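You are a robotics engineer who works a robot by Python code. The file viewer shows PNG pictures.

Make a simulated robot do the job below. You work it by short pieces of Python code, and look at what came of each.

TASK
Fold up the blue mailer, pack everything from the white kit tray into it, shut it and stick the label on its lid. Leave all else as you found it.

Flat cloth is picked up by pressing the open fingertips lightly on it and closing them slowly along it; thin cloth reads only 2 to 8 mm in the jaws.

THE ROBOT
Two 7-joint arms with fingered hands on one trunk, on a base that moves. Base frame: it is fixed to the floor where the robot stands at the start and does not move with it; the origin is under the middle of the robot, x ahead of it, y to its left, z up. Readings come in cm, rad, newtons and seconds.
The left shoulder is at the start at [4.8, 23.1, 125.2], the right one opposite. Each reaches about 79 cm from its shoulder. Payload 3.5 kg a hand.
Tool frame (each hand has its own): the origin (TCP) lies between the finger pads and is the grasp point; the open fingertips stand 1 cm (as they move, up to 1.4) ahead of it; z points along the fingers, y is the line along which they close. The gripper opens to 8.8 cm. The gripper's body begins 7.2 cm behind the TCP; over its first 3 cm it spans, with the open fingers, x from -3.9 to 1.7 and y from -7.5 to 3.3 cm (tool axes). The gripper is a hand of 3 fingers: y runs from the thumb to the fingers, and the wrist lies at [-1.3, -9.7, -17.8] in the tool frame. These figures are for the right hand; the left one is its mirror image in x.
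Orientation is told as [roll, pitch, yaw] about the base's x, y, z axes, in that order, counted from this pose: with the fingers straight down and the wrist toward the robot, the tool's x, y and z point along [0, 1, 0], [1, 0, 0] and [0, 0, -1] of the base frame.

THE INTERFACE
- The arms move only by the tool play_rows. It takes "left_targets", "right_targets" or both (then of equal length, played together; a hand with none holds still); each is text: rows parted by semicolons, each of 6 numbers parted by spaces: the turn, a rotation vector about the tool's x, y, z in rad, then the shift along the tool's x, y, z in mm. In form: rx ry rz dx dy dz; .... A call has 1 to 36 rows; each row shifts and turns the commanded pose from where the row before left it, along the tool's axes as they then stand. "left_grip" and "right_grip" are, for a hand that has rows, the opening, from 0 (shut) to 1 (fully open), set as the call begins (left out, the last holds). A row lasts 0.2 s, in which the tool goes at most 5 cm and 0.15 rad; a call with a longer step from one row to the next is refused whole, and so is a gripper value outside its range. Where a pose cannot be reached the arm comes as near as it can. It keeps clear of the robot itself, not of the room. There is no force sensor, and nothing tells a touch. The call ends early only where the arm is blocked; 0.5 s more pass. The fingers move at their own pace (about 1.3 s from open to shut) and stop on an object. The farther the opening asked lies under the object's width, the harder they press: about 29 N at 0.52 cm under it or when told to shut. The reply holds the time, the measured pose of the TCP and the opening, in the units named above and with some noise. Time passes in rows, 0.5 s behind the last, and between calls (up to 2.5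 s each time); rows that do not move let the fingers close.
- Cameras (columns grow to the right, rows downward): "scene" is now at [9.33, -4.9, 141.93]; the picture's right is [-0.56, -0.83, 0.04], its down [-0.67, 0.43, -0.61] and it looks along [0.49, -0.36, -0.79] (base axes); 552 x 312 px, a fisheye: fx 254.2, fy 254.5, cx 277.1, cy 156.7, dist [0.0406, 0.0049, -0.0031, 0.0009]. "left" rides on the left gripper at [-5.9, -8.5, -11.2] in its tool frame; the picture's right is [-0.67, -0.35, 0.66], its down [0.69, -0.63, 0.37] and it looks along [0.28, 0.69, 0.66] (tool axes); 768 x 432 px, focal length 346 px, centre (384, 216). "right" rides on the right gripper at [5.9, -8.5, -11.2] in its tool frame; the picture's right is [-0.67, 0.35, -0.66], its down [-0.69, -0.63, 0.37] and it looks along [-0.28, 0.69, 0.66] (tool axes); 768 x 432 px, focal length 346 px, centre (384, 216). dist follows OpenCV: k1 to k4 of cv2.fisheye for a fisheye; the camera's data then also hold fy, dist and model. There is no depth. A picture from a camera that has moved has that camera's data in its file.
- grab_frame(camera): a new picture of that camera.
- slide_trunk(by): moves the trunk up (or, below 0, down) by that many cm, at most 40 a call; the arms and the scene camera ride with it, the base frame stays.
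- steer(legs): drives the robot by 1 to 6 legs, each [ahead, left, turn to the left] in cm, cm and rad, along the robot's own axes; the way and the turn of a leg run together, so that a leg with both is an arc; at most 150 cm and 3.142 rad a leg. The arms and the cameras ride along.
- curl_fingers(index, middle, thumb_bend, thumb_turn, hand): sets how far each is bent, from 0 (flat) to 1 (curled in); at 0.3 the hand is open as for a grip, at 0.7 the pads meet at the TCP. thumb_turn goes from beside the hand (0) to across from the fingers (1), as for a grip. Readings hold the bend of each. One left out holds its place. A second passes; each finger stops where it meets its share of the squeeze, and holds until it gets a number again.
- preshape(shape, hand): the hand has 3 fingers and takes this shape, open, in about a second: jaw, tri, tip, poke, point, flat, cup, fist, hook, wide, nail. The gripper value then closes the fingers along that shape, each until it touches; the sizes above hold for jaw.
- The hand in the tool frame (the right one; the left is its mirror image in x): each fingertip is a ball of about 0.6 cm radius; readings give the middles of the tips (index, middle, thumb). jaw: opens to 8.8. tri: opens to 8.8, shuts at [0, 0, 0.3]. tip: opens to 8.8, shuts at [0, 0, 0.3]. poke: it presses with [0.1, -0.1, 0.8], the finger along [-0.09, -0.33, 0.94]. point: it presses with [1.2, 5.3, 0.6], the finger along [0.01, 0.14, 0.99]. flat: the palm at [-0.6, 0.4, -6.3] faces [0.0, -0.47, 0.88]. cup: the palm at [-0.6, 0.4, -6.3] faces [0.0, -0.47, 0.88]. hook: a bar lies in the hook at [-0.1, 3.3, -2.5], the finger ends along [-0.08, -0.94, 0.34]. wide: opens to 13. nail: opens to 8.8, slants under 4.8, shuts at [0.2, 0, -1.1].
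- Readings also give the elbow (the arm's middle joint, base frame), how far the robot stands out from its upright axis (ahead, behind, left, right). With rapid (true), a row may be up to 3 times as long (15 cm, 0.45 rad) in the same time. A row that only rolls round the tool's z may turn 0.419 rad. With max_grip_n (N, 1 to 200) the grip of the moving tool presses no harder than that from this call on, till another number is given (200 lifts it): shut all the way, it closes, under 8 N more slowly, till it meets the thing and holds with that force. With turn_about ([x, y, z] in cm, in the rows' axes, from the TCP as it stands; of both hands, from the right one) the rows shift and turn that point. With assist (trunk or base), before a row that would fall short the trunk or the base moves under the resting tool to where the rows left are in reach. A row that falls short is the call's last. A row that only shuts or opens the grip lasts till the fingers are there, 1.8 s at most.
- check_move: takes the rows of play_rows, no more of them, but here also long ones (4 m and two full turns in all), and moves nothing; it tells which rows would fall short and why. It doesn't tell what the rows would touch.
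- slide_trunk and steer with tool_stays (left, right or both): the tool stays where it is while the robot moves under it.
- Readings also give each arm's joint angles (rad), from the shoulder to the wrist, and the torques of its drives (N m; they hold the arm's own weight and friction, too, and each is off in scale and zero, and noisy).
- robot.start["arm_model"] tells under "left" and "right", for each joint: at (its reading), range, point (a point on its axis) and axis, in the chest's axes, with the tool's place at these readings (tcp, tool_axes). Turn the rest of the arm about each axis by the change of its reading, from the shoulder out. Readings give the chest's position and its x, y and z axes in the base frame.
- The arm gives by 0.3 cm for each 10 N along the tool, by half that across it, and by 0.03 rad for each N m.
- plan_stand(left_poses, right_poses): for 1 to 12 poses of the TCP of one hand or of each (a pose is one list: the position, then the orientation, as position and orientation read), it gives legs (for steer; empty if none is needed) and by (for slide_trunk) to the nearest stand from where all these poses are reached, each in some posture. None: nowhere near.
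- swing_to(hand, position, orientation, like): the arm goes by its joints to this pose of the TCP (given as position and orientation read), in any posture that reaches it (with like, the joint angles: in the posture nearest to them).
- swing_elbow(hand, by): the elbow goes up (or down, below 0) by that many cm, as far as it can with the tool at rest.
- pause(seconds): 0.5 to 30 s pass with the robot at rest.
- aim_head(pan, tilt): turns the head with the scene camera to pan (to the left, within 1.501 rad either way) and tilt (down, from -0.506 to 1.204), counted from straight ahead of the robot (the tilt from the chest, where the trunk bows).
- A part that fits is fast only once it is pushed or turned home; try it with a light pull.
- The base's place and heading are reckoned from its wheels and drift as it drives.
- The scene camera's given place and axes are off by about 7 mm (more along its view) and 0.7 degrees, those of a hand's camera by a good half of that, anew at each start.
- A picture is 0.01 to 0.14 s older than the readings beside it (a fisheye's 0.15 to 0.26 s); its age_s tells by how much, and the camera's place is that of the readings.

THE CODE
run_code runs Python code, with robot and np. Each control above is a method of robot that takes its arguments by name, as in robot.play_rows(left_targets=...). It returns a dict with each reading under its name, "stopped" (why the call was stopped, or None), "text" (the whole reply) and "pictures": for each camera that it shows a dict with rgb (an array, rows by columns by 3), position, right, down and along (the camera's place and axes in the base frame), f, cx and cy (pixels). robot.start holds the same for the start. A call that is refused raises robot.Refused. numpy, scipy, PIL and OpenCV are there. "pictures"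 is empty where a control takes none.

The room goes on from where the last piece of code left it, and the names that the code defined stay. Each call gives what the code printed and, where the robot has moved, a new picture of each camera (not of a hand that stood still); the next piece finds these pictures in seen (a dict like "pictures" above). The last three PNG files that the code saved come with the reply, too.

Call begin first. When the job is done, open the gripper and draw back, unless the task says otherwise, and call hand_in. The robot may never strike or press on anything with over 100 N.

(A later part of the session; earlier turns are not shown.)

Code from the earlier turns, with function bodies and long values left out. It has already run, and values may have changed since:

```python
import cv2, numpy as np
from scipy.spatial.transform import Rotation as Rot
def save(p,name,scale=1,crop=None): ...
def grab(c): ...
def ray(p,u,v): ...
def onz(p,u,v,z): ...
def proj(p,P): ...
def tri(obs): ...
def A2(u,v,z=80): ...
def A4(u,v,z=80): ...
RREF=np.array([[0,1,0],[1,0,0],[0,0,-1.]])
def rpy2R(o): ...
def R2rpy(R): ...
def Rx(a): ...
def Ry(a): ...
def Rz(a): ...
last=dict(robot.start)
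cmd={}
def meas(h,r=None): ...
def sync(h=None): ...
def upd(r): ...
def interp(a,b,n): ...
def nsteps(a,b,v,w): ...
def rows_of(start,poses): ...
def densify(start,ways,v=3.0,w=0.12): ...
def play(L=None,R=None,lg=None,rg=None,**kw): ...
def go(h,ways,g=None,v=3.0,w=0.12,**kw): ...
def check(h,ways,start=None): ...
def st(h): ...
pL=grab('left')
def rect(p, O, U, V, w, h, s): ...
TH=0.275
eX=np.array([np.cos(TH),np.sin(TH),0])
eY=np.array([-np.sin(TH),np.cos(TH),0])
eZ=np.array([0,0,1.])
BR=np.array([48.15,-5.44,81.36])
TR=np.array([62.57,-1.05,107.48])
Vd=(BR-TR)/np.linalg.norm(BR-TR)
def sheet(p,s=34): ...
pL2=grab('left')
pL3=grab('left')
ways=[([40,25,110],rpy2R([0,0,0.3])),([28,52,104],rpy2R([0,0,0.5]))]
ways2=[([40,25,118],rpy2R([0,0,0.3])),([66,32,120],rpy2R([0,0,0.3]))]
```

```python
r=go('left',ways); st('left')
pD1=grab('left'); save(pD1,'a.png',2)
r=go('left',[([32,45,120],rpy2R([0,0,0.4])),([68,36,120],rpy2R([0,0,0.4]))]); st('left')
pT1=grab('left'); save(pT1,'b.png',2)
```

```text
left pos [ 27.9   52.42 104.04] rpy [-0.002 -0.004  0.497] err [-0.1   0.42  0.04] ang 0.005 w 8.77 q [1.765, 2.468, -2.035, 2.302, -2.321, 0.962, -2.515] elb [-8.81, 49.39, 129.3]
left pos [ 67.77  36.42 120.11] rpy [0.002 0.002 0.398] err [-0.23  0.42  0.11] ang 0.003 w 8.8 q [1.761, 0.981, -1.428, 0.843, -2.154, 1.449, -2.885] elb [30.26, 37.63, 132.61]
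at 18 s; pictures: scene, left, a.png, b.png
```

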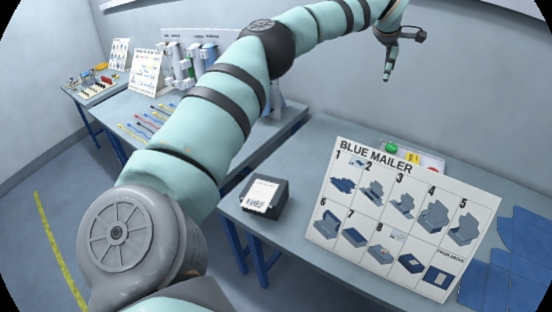

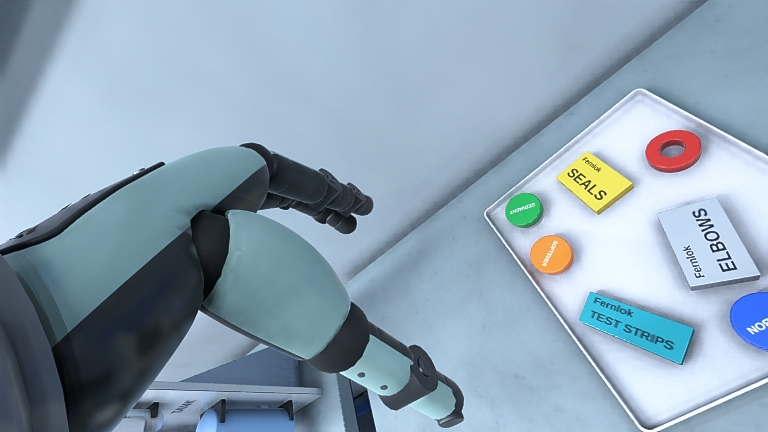

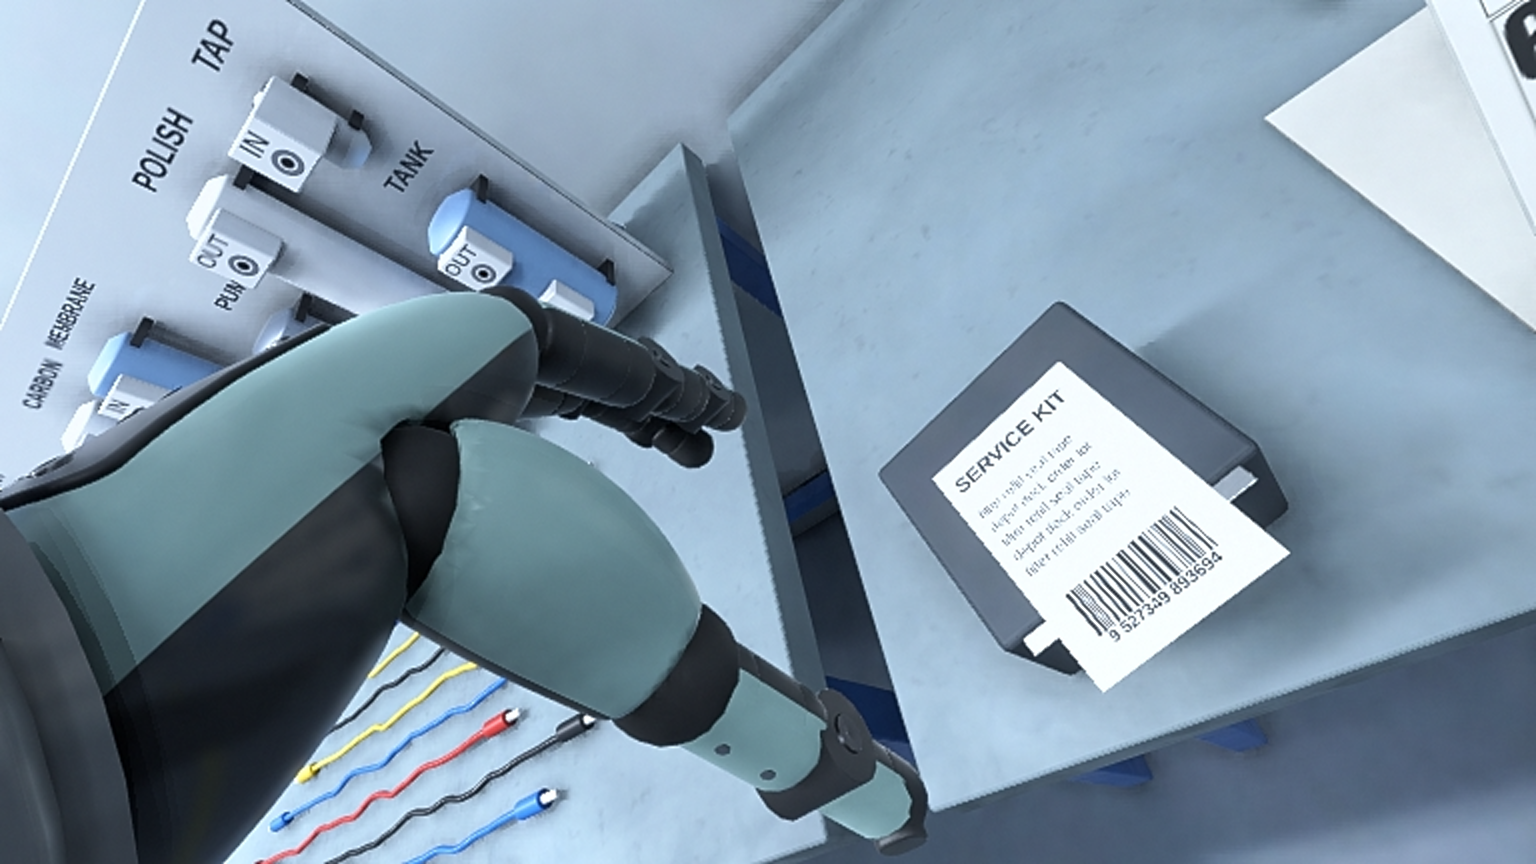

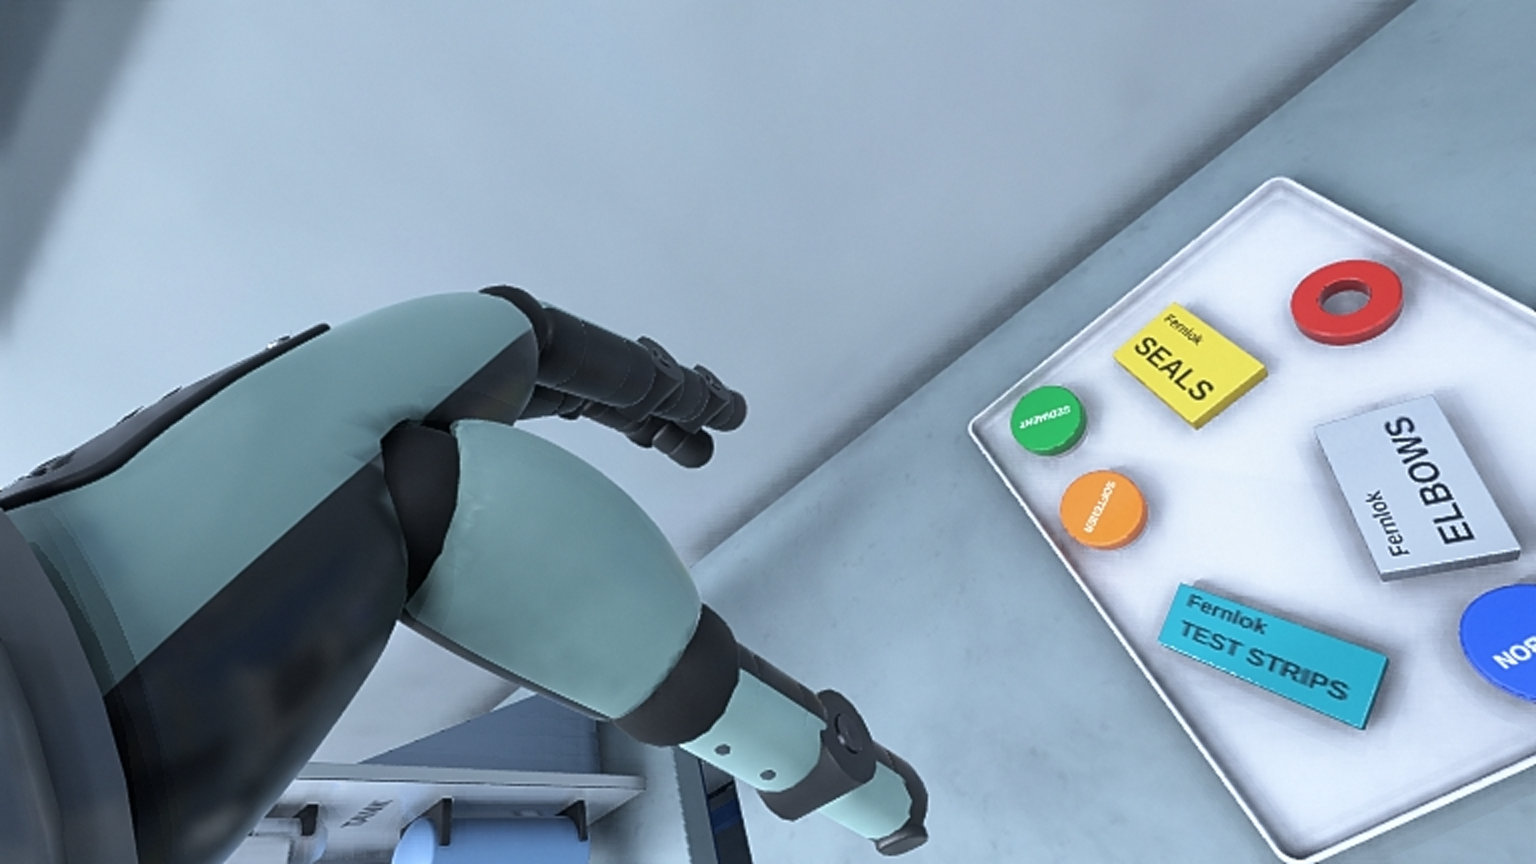

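```python
r=go('left',([68,23,121],rpy2R([0,0.0,0.25]))); st('left')
pT2=grab('left'); save(pT2,'a.png',2)
def top(p,c,w,h,z,s):
    O=np.array([c[0],c[1],z])+eX*h/2+eY*w/2
    return rect(p,O,-eY,-eX,w,h,s)
save(top(pT2,(84,30),60,50,81,20),'b.png')
```

```text
left pos [ 68.05  23.23 120.94] rpy [ 0.004 -0.003  0.248] err [ 0.05  0.23 -0.06] ang 0.005 w 8.8 q [1.84, 0.836, -1.445, 0.953, -2.169, 1.485, -2.775] elb [32.02, 33.53, 133.94]
at 20 s; pictures: scene, left, a.png, b.png
```

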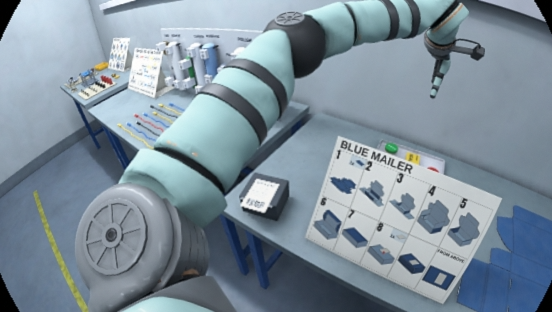

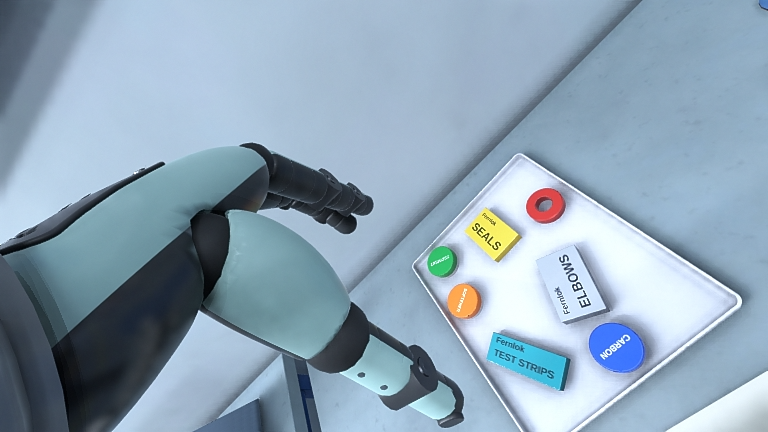

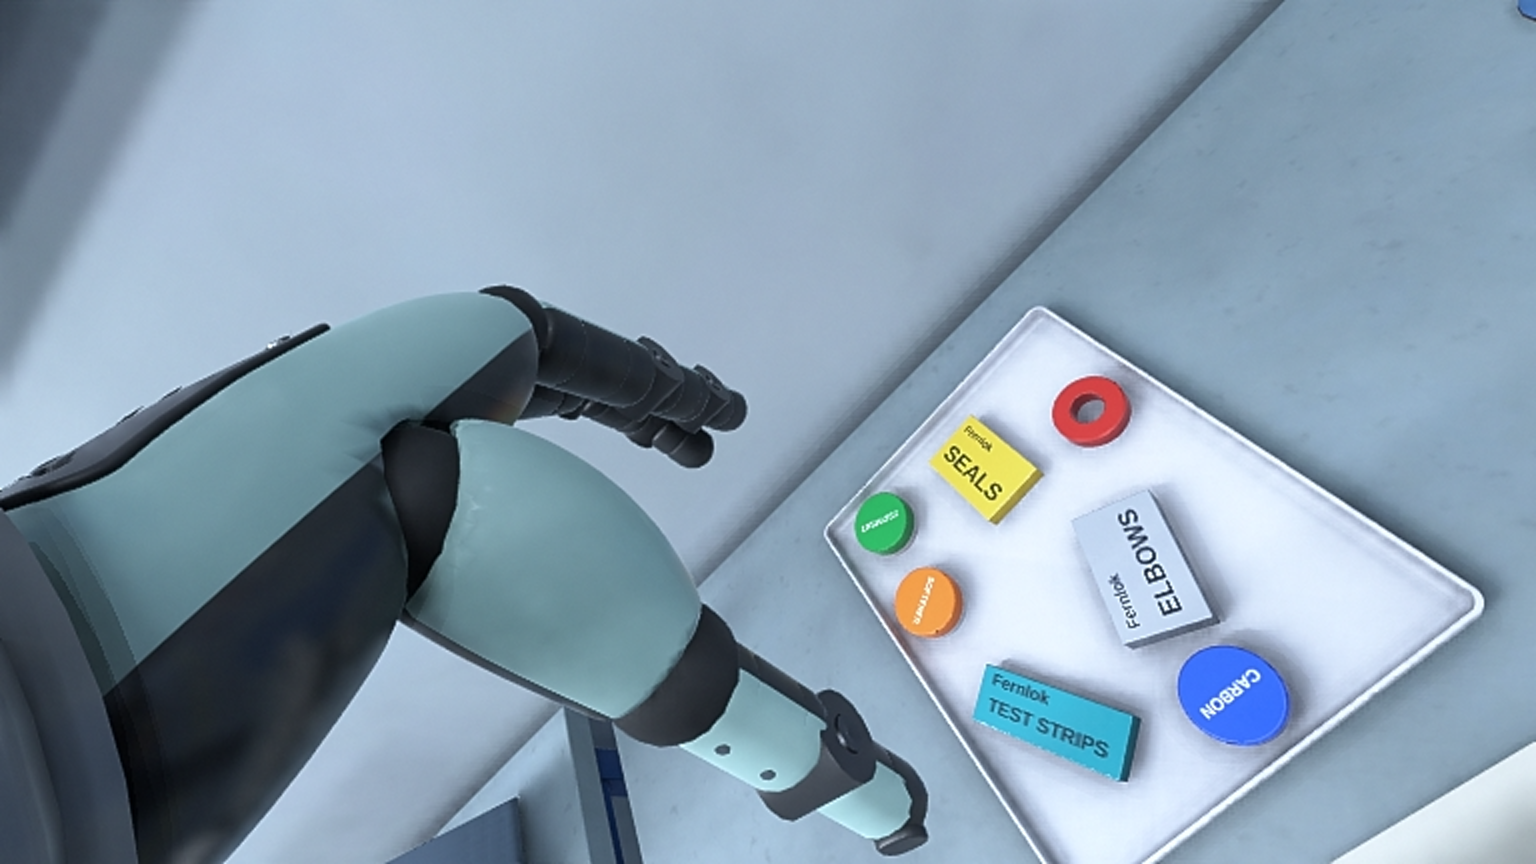

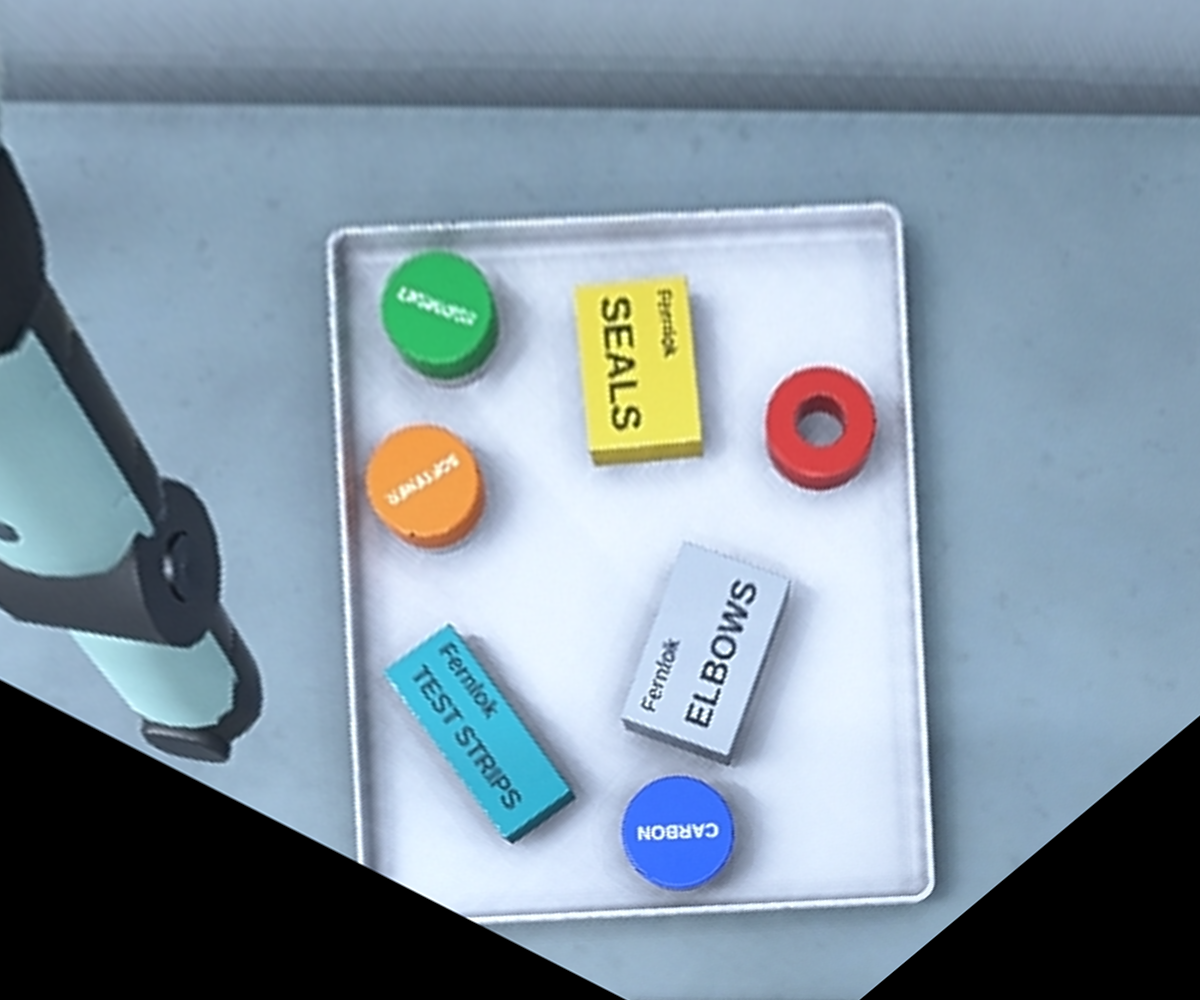

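```python
r=go('left',([42,22,118],rpy2R([0,0.0,0.1]))); st('left')
AM=robot.start['arm_model']
def fk_chest(h,q,full=False):
    m=AM[h]; R=np.eye(3); t=np.zeros(3); pts=[];axs=[]
    for i in range(7):
        a=np.array(m['axis'][i]);a=a/np.linalg.norm(a); p=np.array(m['point'][i])
        pts.append(R@p+t); axs.append(R@a)
        Ri=Rot.from_rotvec(a*(q[i]-m['at'][i])).as_matrix()
        t=t+R@(p-Ri@p); R=R@Ri
    P=R@np.array(m['tcp'])+t; Q=R@np.array(m['tool_axes']).T
    return (P,Q,np.array(pts),np.array(axs)) if full else (P,Q)
def chest(): return np.array(last['chest position']),np.array(last['chest axes']).T
def fk(h,q,ch=None):
    c,C=ch or chest(); P,Q,pts,axs=fk_chest(h,q,True); return c+C@P,C@Q,c+pts@C.T,axs@C.T
for h in('left','right'):
    P,Q,pts,_=fk(h,last[h+'_joint angles']); print(P,last[h+'_position'],R2rpy(Q),pts[3],last[h+'_elbow'])
r=upd(robot.aim_head(pan=0,tilt=1.2)); save(grab('scene'),'a.png',2)
r=upd(robot.aim_head(pan=-1.3,tilt=0.9)); save(grab('scene'),'b.png',2)
print(last['stands out'])
```

```text
left pos [ 41.69  21.84 117.87] rpy [-0.003 -0.003  0.103] err [-0.31 -0.16 -0.13] ang 0.005 w 8.8 q [1.854, 1.501, -1.377, 2.309, -2.244, 1.63, -2.258] elb [18.58, 48.12, 135.91]
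[ 41.573  22.154 118.094] [41.69, 21.84, 117.87] [-0.007 -0.005  0.101] [ 18.58   48.105 135.709] [18.58, 48.12, 135.91]
[ 28.695 -37.459  99.954] [28.76, -37.68, 99.76] [-0.002  0.002 -0.   ] [ -4.864 -53.152 124.467] [-4.68, -53.55, 124.63]
[48.1, 23.0, 54.6, 60.0]
at 26 s; pictures: scene, left, a.png, b.png
```

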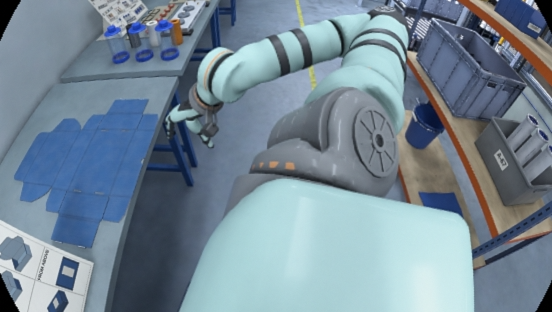

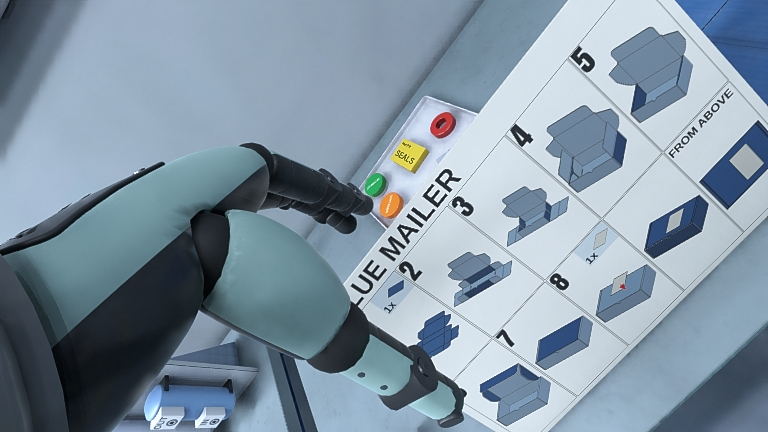

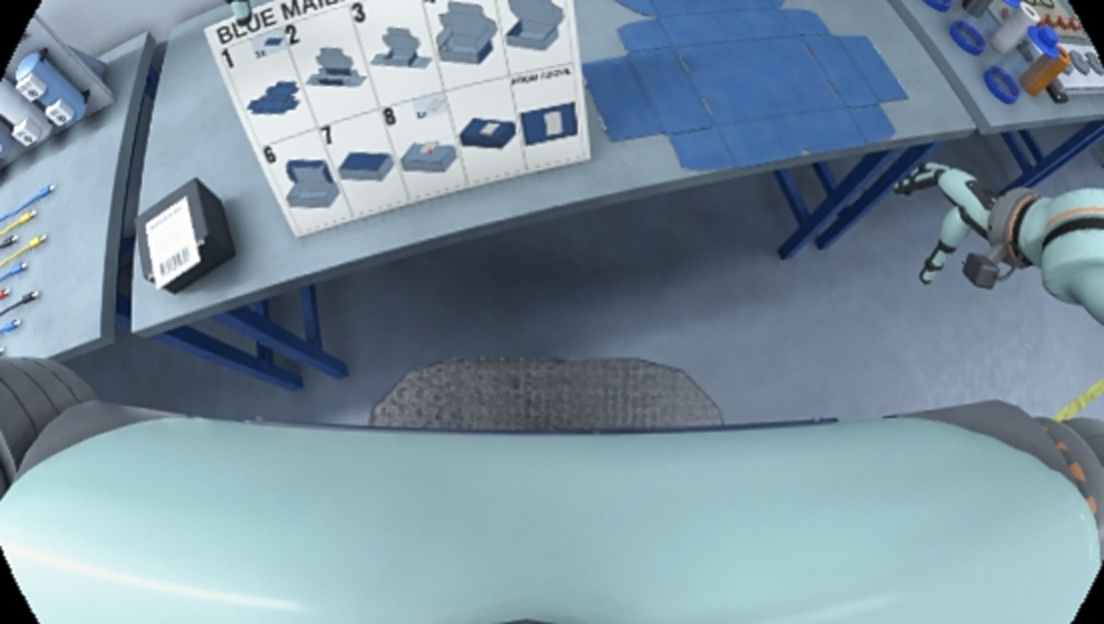

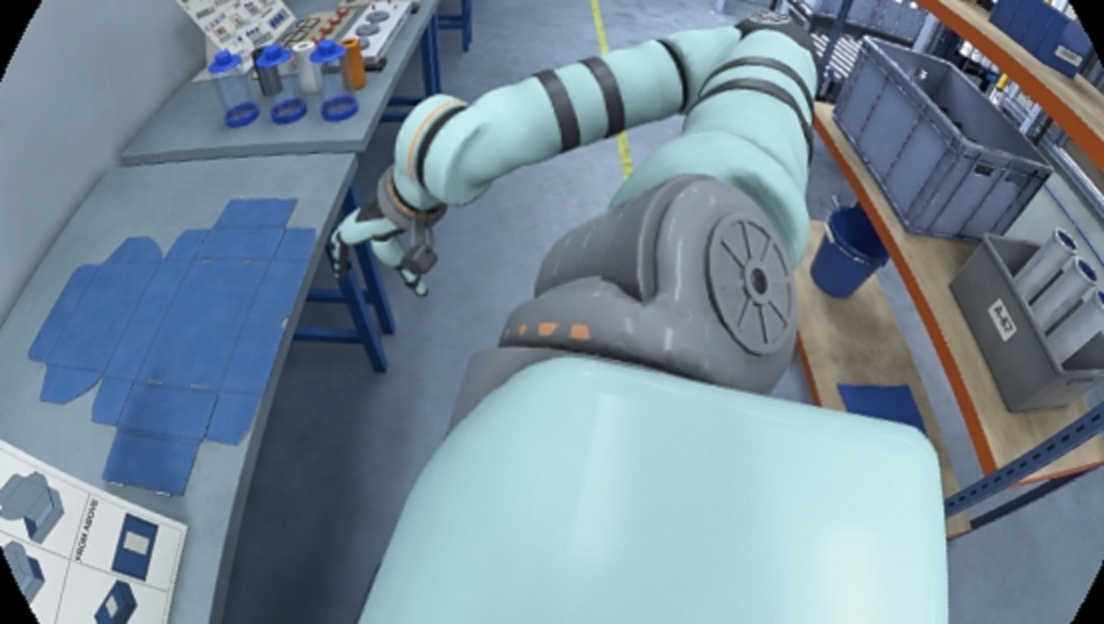

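```python
r=go('right',([36,-30,108],rpy2R([0,0,0]))); st('right')
r=upd(robot.steer(legs=[[0,0,0.272],[2,-51,0]])); print(r['text']); sync()
r=upd(robot.aim_head(pan=0,tilt=0.85)); sM=grab('scene'); save(sM,'a.png',2)
```

```text
right pos [ 36.05 -29.85 108.29] rpy [0.    0.002 0.   ] err [0.05 0.15 0.29] ang 0.002 w 8.74 q [-0.819, 1.967, 0.897, 2.433, 1.484, -1.133, 1.511] elb [7.13, -51.86, 133.09]
time_s: 32.3
left_position: [49.64, -15.98, 117.83]
left_orientation: [-0.006, -0.001, 0.379]
left_gripper_width: 8.8
left_shape: jaw
left_bend: [0.3, 0.3, 0.3, 0.97]
left_fingertips: [[-0.42, 4.92, 0.25], [0.99, 5.0, 0.29], [0.0, -5.02, 0.15]]
left_joint angles: [1.854, 1.503, -1.377, 2.311, -2.244, 1.632, -2.258]
left_joint torques: [8.3, 0.73, 4.96, -2.06, -0.34, -0.14, 0.07]
left_elbow: [20.24, 2.74, 135.49]
right_position: [58.11, -67.36, 108.22]
right_orientation: [-0.002, 0.001, 0.276]
right_gripper_width: 8.74
right_shape: jaw
right_bend: [0.3, 0.3, 0.3, 0.97]
right_fingertips: [[0.54, 4.95, 0.29], [-0.88, 5.0, 0.28], [0.02, -5.06, 0.11]]
right_joint angles: [-0.819, 1.967, 0.897, 2.433, 1.484, -1.133, 1.511]
right_joint torques: [4.21, 4.07, 4.02, -1.69, -0.32, 0.18, 0.07]
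right_elbow: [36.47, -96.26, 133.38]
trunk travel left (down, up): [-29.9, 15.5]
robot x, y, heading: [15.59, -48.77, 0.275]
stands out: [48.0, 26.4, 54.9, 58.9]
chest position: [14.62, -48.59, 122.32]
chest axes: [[0.9601, 0.2716, -0.0669], [-0.2723, 0.9622, -0.0019], [0.0638, 0.0201, 0.9978]]
head pan, tilt: [-1.302, 0.901]
at 34 s; pictures: scene, right, left, a.png
```

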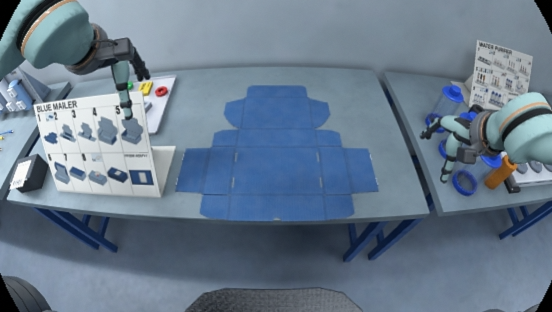

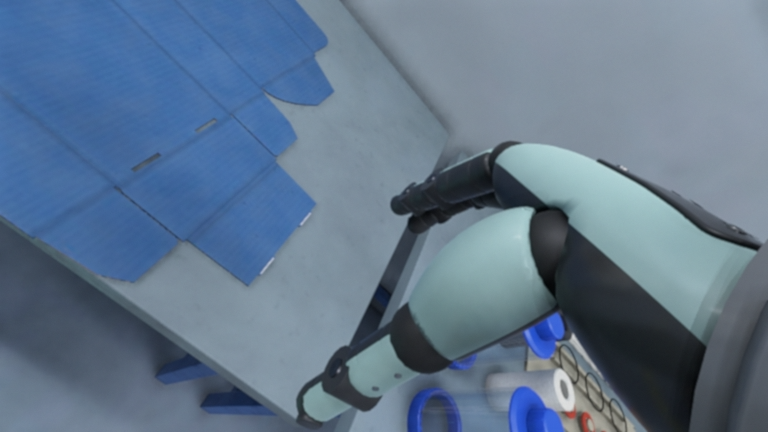

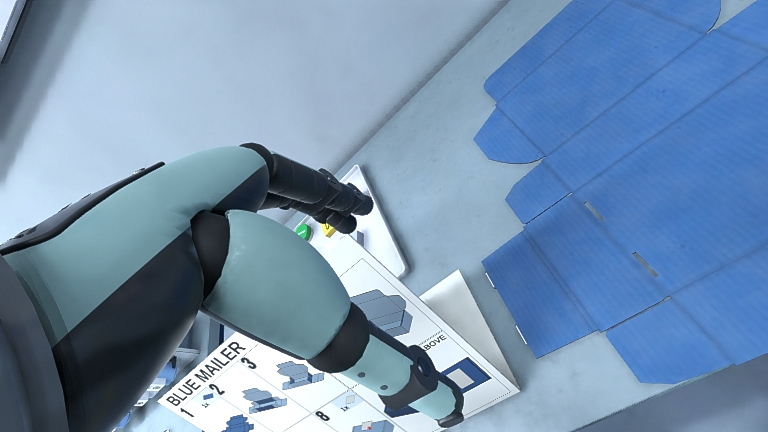

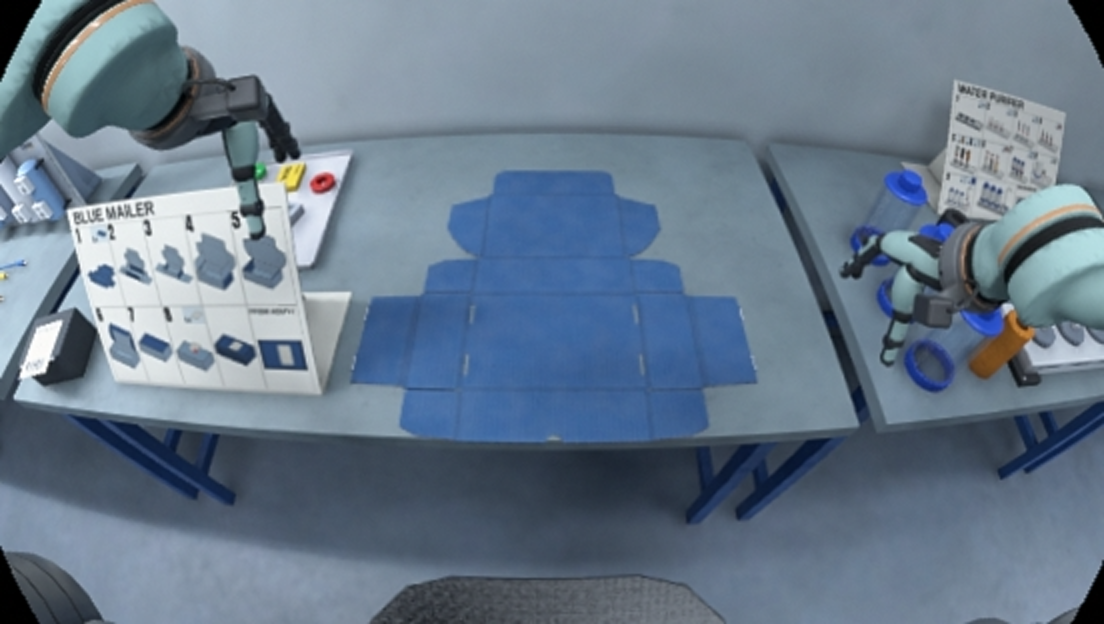

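```python
WO=eX*39.3+eY*(-51.9)+eZ*80
WR=Rz(TH)
def W2B(p): return WO+WR@np.array(p,float)
def B2W(p): return (np.array(p,float)-WO)@WR
def PW(p,R): return (W2B(p),WR@R)
def down(yaw=0,pitch=0,roll=0): return Rz(yaw)@Ry(pitch)@Rx(roll)@RREF
def wpose(h,c=False):
    p,R=cmd[h] if c else meas(h); return B2W(p),WR.T@R
def gw(h,ways,**kw):
    if isinstance(ways,tuple): ways=[ways]
    return go(h,[PW(*a) for a in ways],**kw)
def cw(h,ways):
    if isinstance(ways,tuple): ways=[ways]
    return check(h,[PW(*a) for a in ways])
def tips(h):
    p,R=wpose(h); return p+np.array(last[h+'_fingertips'])@R.T
def sw(h):
    p,R=wpose(h); pc,Rc=wpose(h,True)
    print(h,'W',p.round(2),'rpy',R2rpy(R).round(3),'err',(p-pc).round(2),'ang',round(Rot.from_matrix(Rc.T@R).magnitude(),3),'w',last[h+'_gripper_width'],'bend',last[h+'_bend'],'q',np.round(last[h+'_joint angles'],2))
def topw(p,x0,x1,y0,y1,z=0,s=20,grid=5):
    im=rect(p,W2B([x1,y1,z]),-eY,-eX,y1-y0,x1-x0,s).copy()
    if grid:
        for x in np.arange(np.ceil(x0/grid)*grid,x1,grid):
            r_=int((x1-x)*s); cv2.line(im,(0,r_),(12,r_),(255,0,0),1); cv2.putText(im,'%g'%x,(14,r_+4),0,0.45,(255,0,0),1)
        for y in np.arange(np.ceil(y0/grid)*grid,y1,grid):
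            c_=int((y1-y)*s); cv2.line(im,(c_,0),(c_,12),(255,0,0),1); cv2.putText(im,'%g'%y,(c_-8,26),0,0.45,(255,0,0),1)
    return im
print(B2W([15.59,-48.77,0])); sw('left'); sw('right')
save(topw(sM,-5,75,-50,50,s=14),'a.png')
print(cw('left',([8,16,33],down(0.1,0.3))))
```

```text
[-37.539   0.729 -80.   ]
left W [ 4.19 23.   38.06] rpy [-0.003 -0.002  0.105] err [ 0.05 -0.05  0.23] ang 0.003 w 8.8 bend [0.3, 0.3, 0.3, 0.97] q [ 1.86  1.5  -1.38  2.31 -2.24  1.63 -2.26]
right W [ -1.48 -28.96  28.25] rpy [0.    0.001 0.001] err [ 0.19 -0.25  0.03] ang 0.002 w 8.74 bend [0.3, 0.3, 0.3, 0.97] q [-0.82  1.97  0.9   2.43  1.48 -1.13  1.51]
every row is in reach
left fingertips at the last pose, as now bent (base frame): [[59.8, -20.6, 111.4], [59.4, -19.2, 111.3], [50.9, -23.5, 114.4]]
at 34 s; pictures: scene, a.png
```

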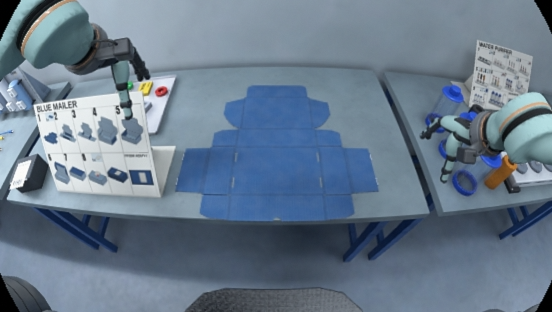

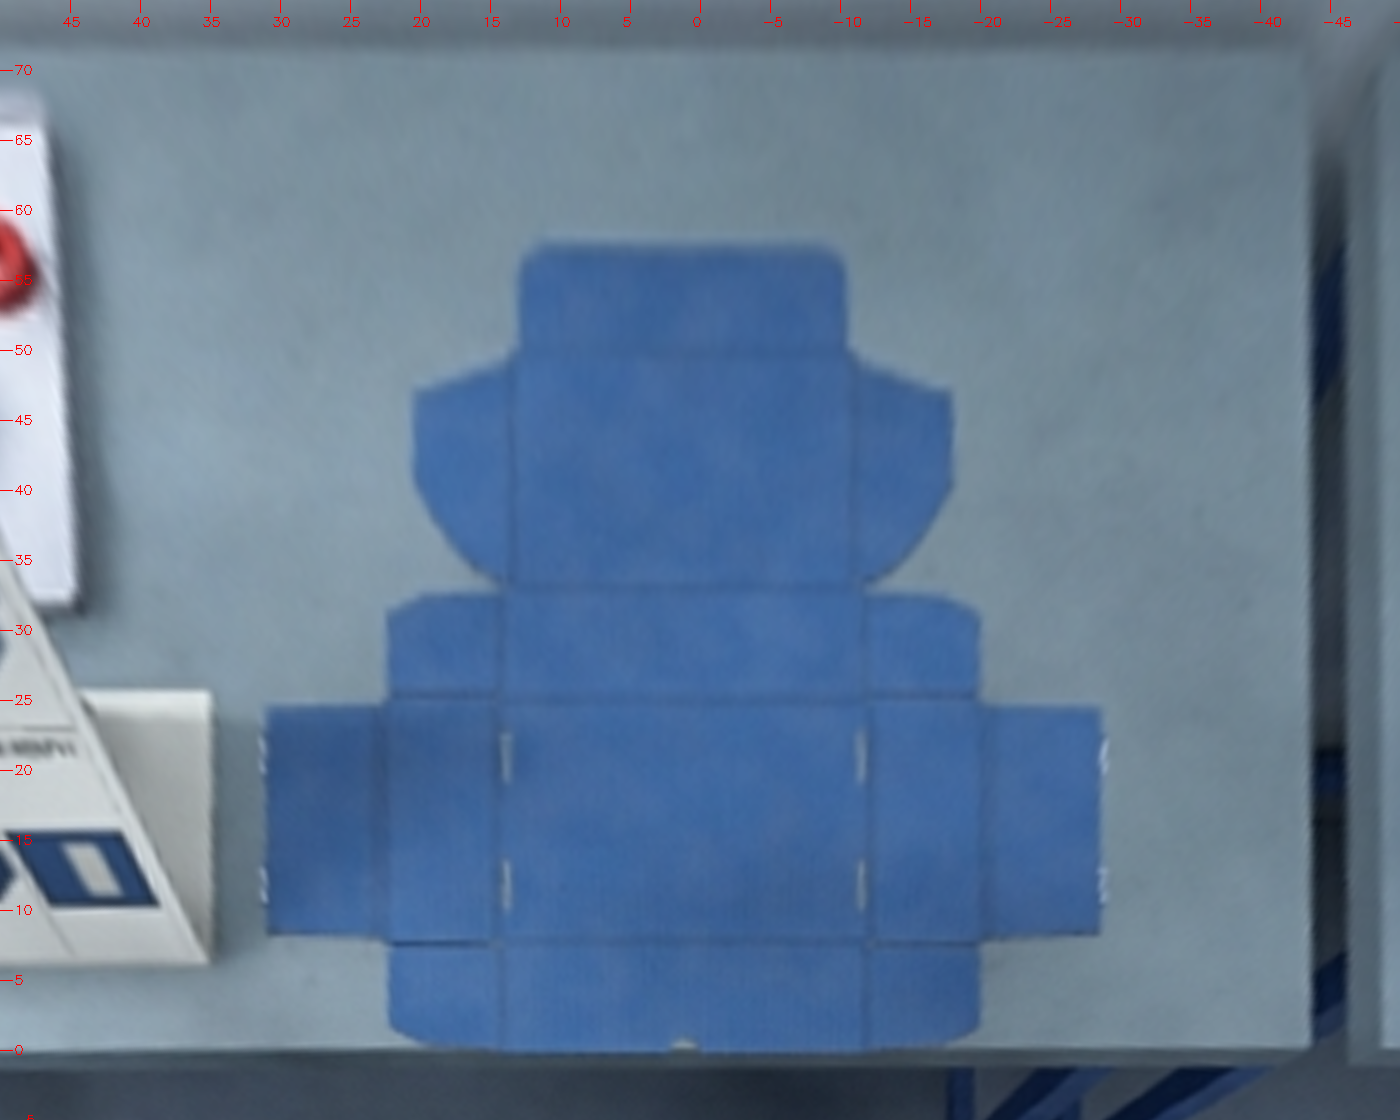

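```python
views=[]
r=gw('left',([8,14,33],down(0.1,0.3))); sw('left'); views.append(grab('left'))
r=gw('left',([8,4,16],down(0.1,0.2))); sw('left'); views.append(grab('left'))
r=gw('left',([24,10,22],down(0.0,0.2))); sw('left'); views.append(grab('left'))
for i,n in enumerate('abc'): save(topw(views[i],-3,61,-33,35,z=0.2,s=18),n+'.png')
```

```text
left W [ 8.27 13.95 33.18] rpy [0.005 0.301 0.1  ] err [ 0.27 -0.05  0.18] ang 0.005 w 8.8 bend [0.3, 0.3, 0.3, 0.97] q [ 1.82  1.06 -1.43  1.91 -2.1   1.7  -2.32]
left W [ 7.83  3.87 16.  ] rpy [0.003 0.202 0.101] err [-0.17 -0.13  0.  ] ang 0.004 w 8.8 bend [0.3, 0.3, 0.3, 0.97] q [ 1.6   0.64 -1.6   1.83 -2.51  1.54 -1.84]
left W [24.03 10.03 22.16] rpy [ 0.002  0.201 -0.   ] err [0.03 0.03 0.16] ang 0.002 w 8.8 bend [0.3, 0.3, 0.3, 0.97] q [ 1.63  0.64 -1.5   1.18 -2.14  1.33 -2.55]
at 39 s; pictures: scene, left, a.png, b.png, c.png
```

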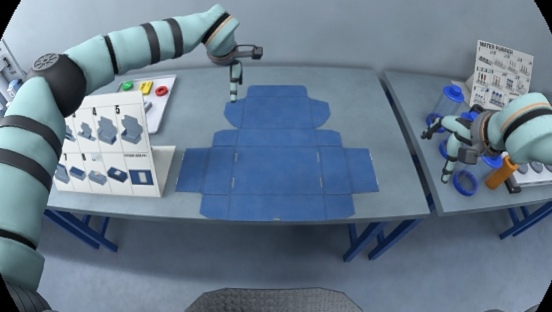

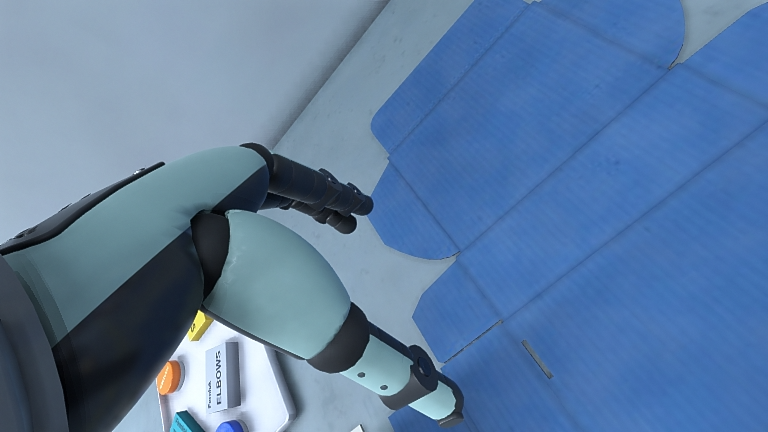

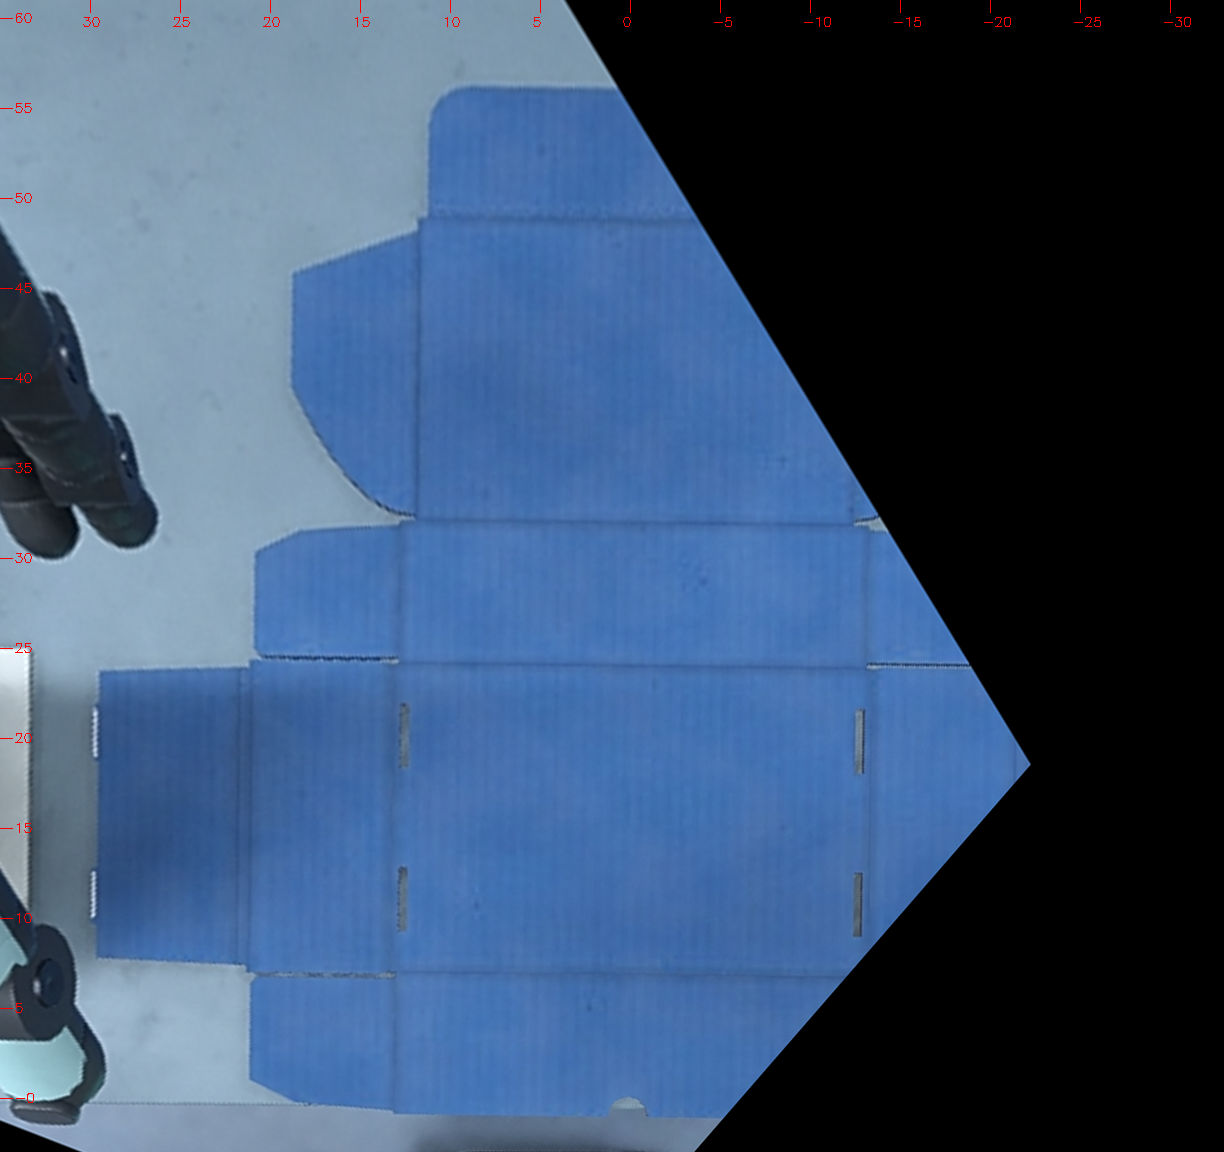

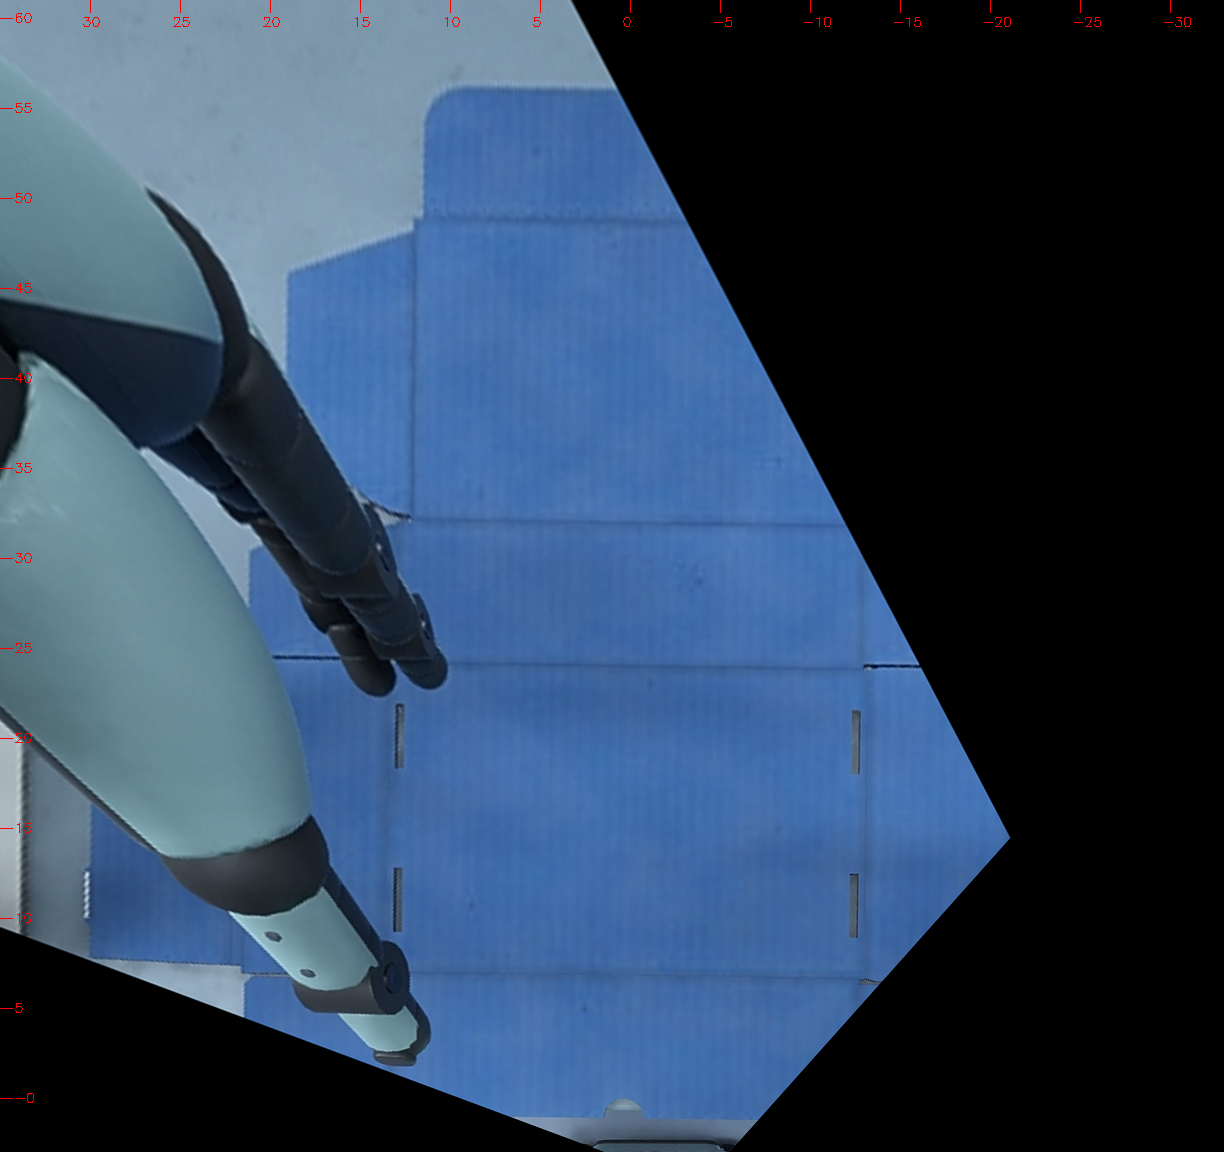

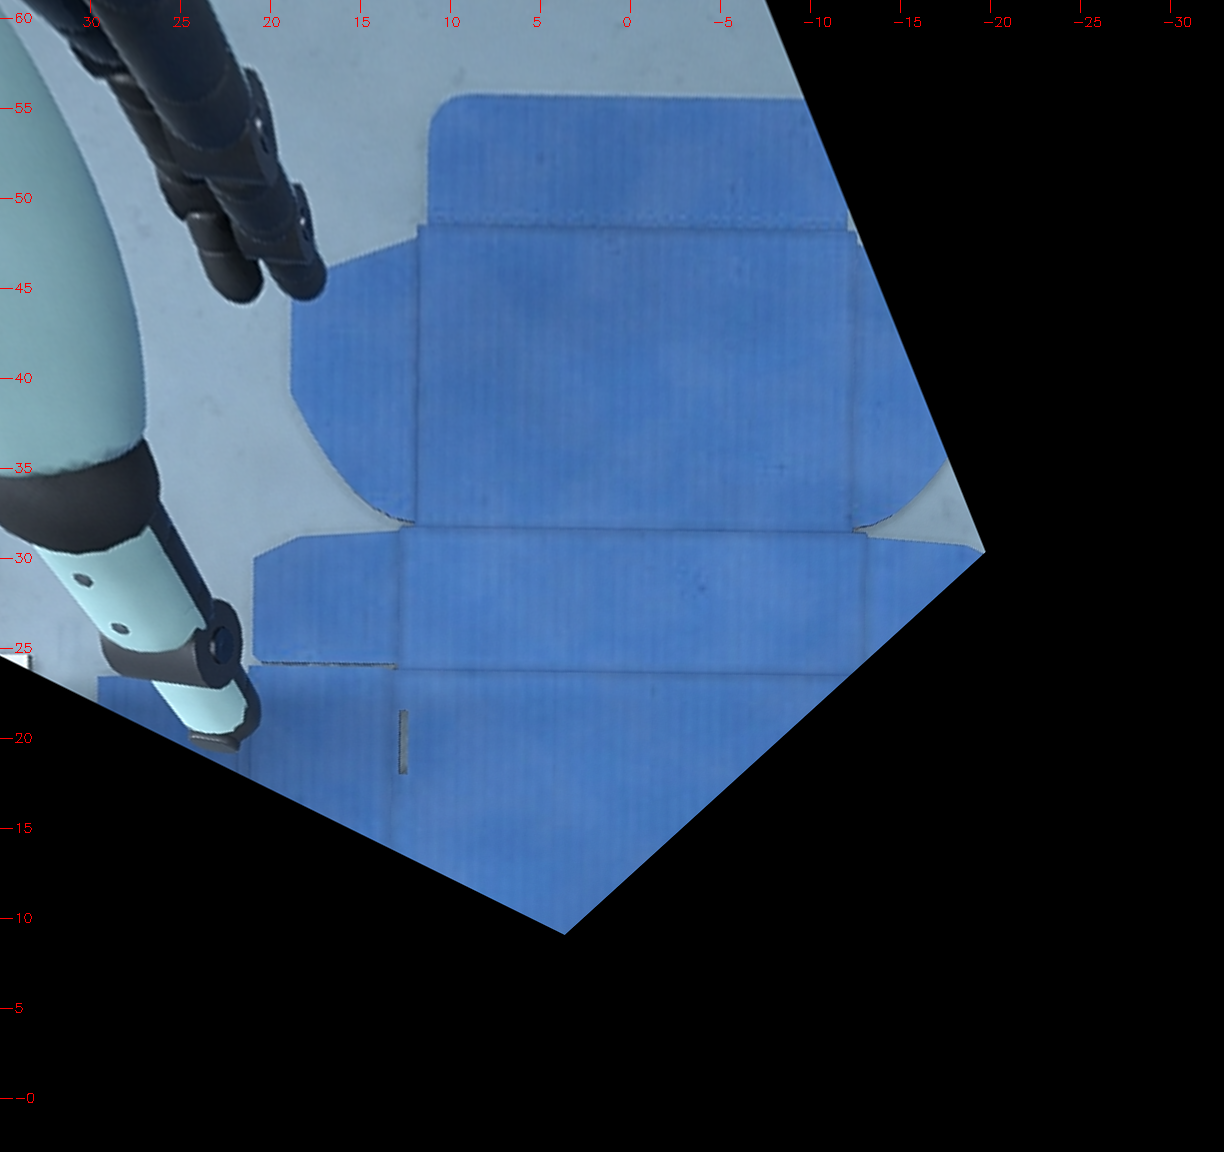

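```python
wl=([6,20,32],down(-0.9,-0.35)); wr=([8,-12,28],down(0,0))
print(cw('left',wl)); print(cw('right',wr))
```

```text
every row is in reach
left fingertips at the last pose, as now bent (base frame): [[55.8, -21.6, 113.5], [56.7, -20.6, 113.5], [48.5, -15.7, 110.2]]
right hand would fall short: row 1 (row 1: joint 1, 2 at its end (1 is at the shoulder); short by 3.7 cm and 0.0 rad; another posture of the arm reaches the last pose; with assist the robot looks for a place from which the rows are in reach)
right fingertips at the last pose, as now bent (base frame): [[67.5, -47.0, 107.9], [68.0, -48.3, 107.8], [58.1, -50.2, 108.0]]
at 39 s; pictures: scene
```

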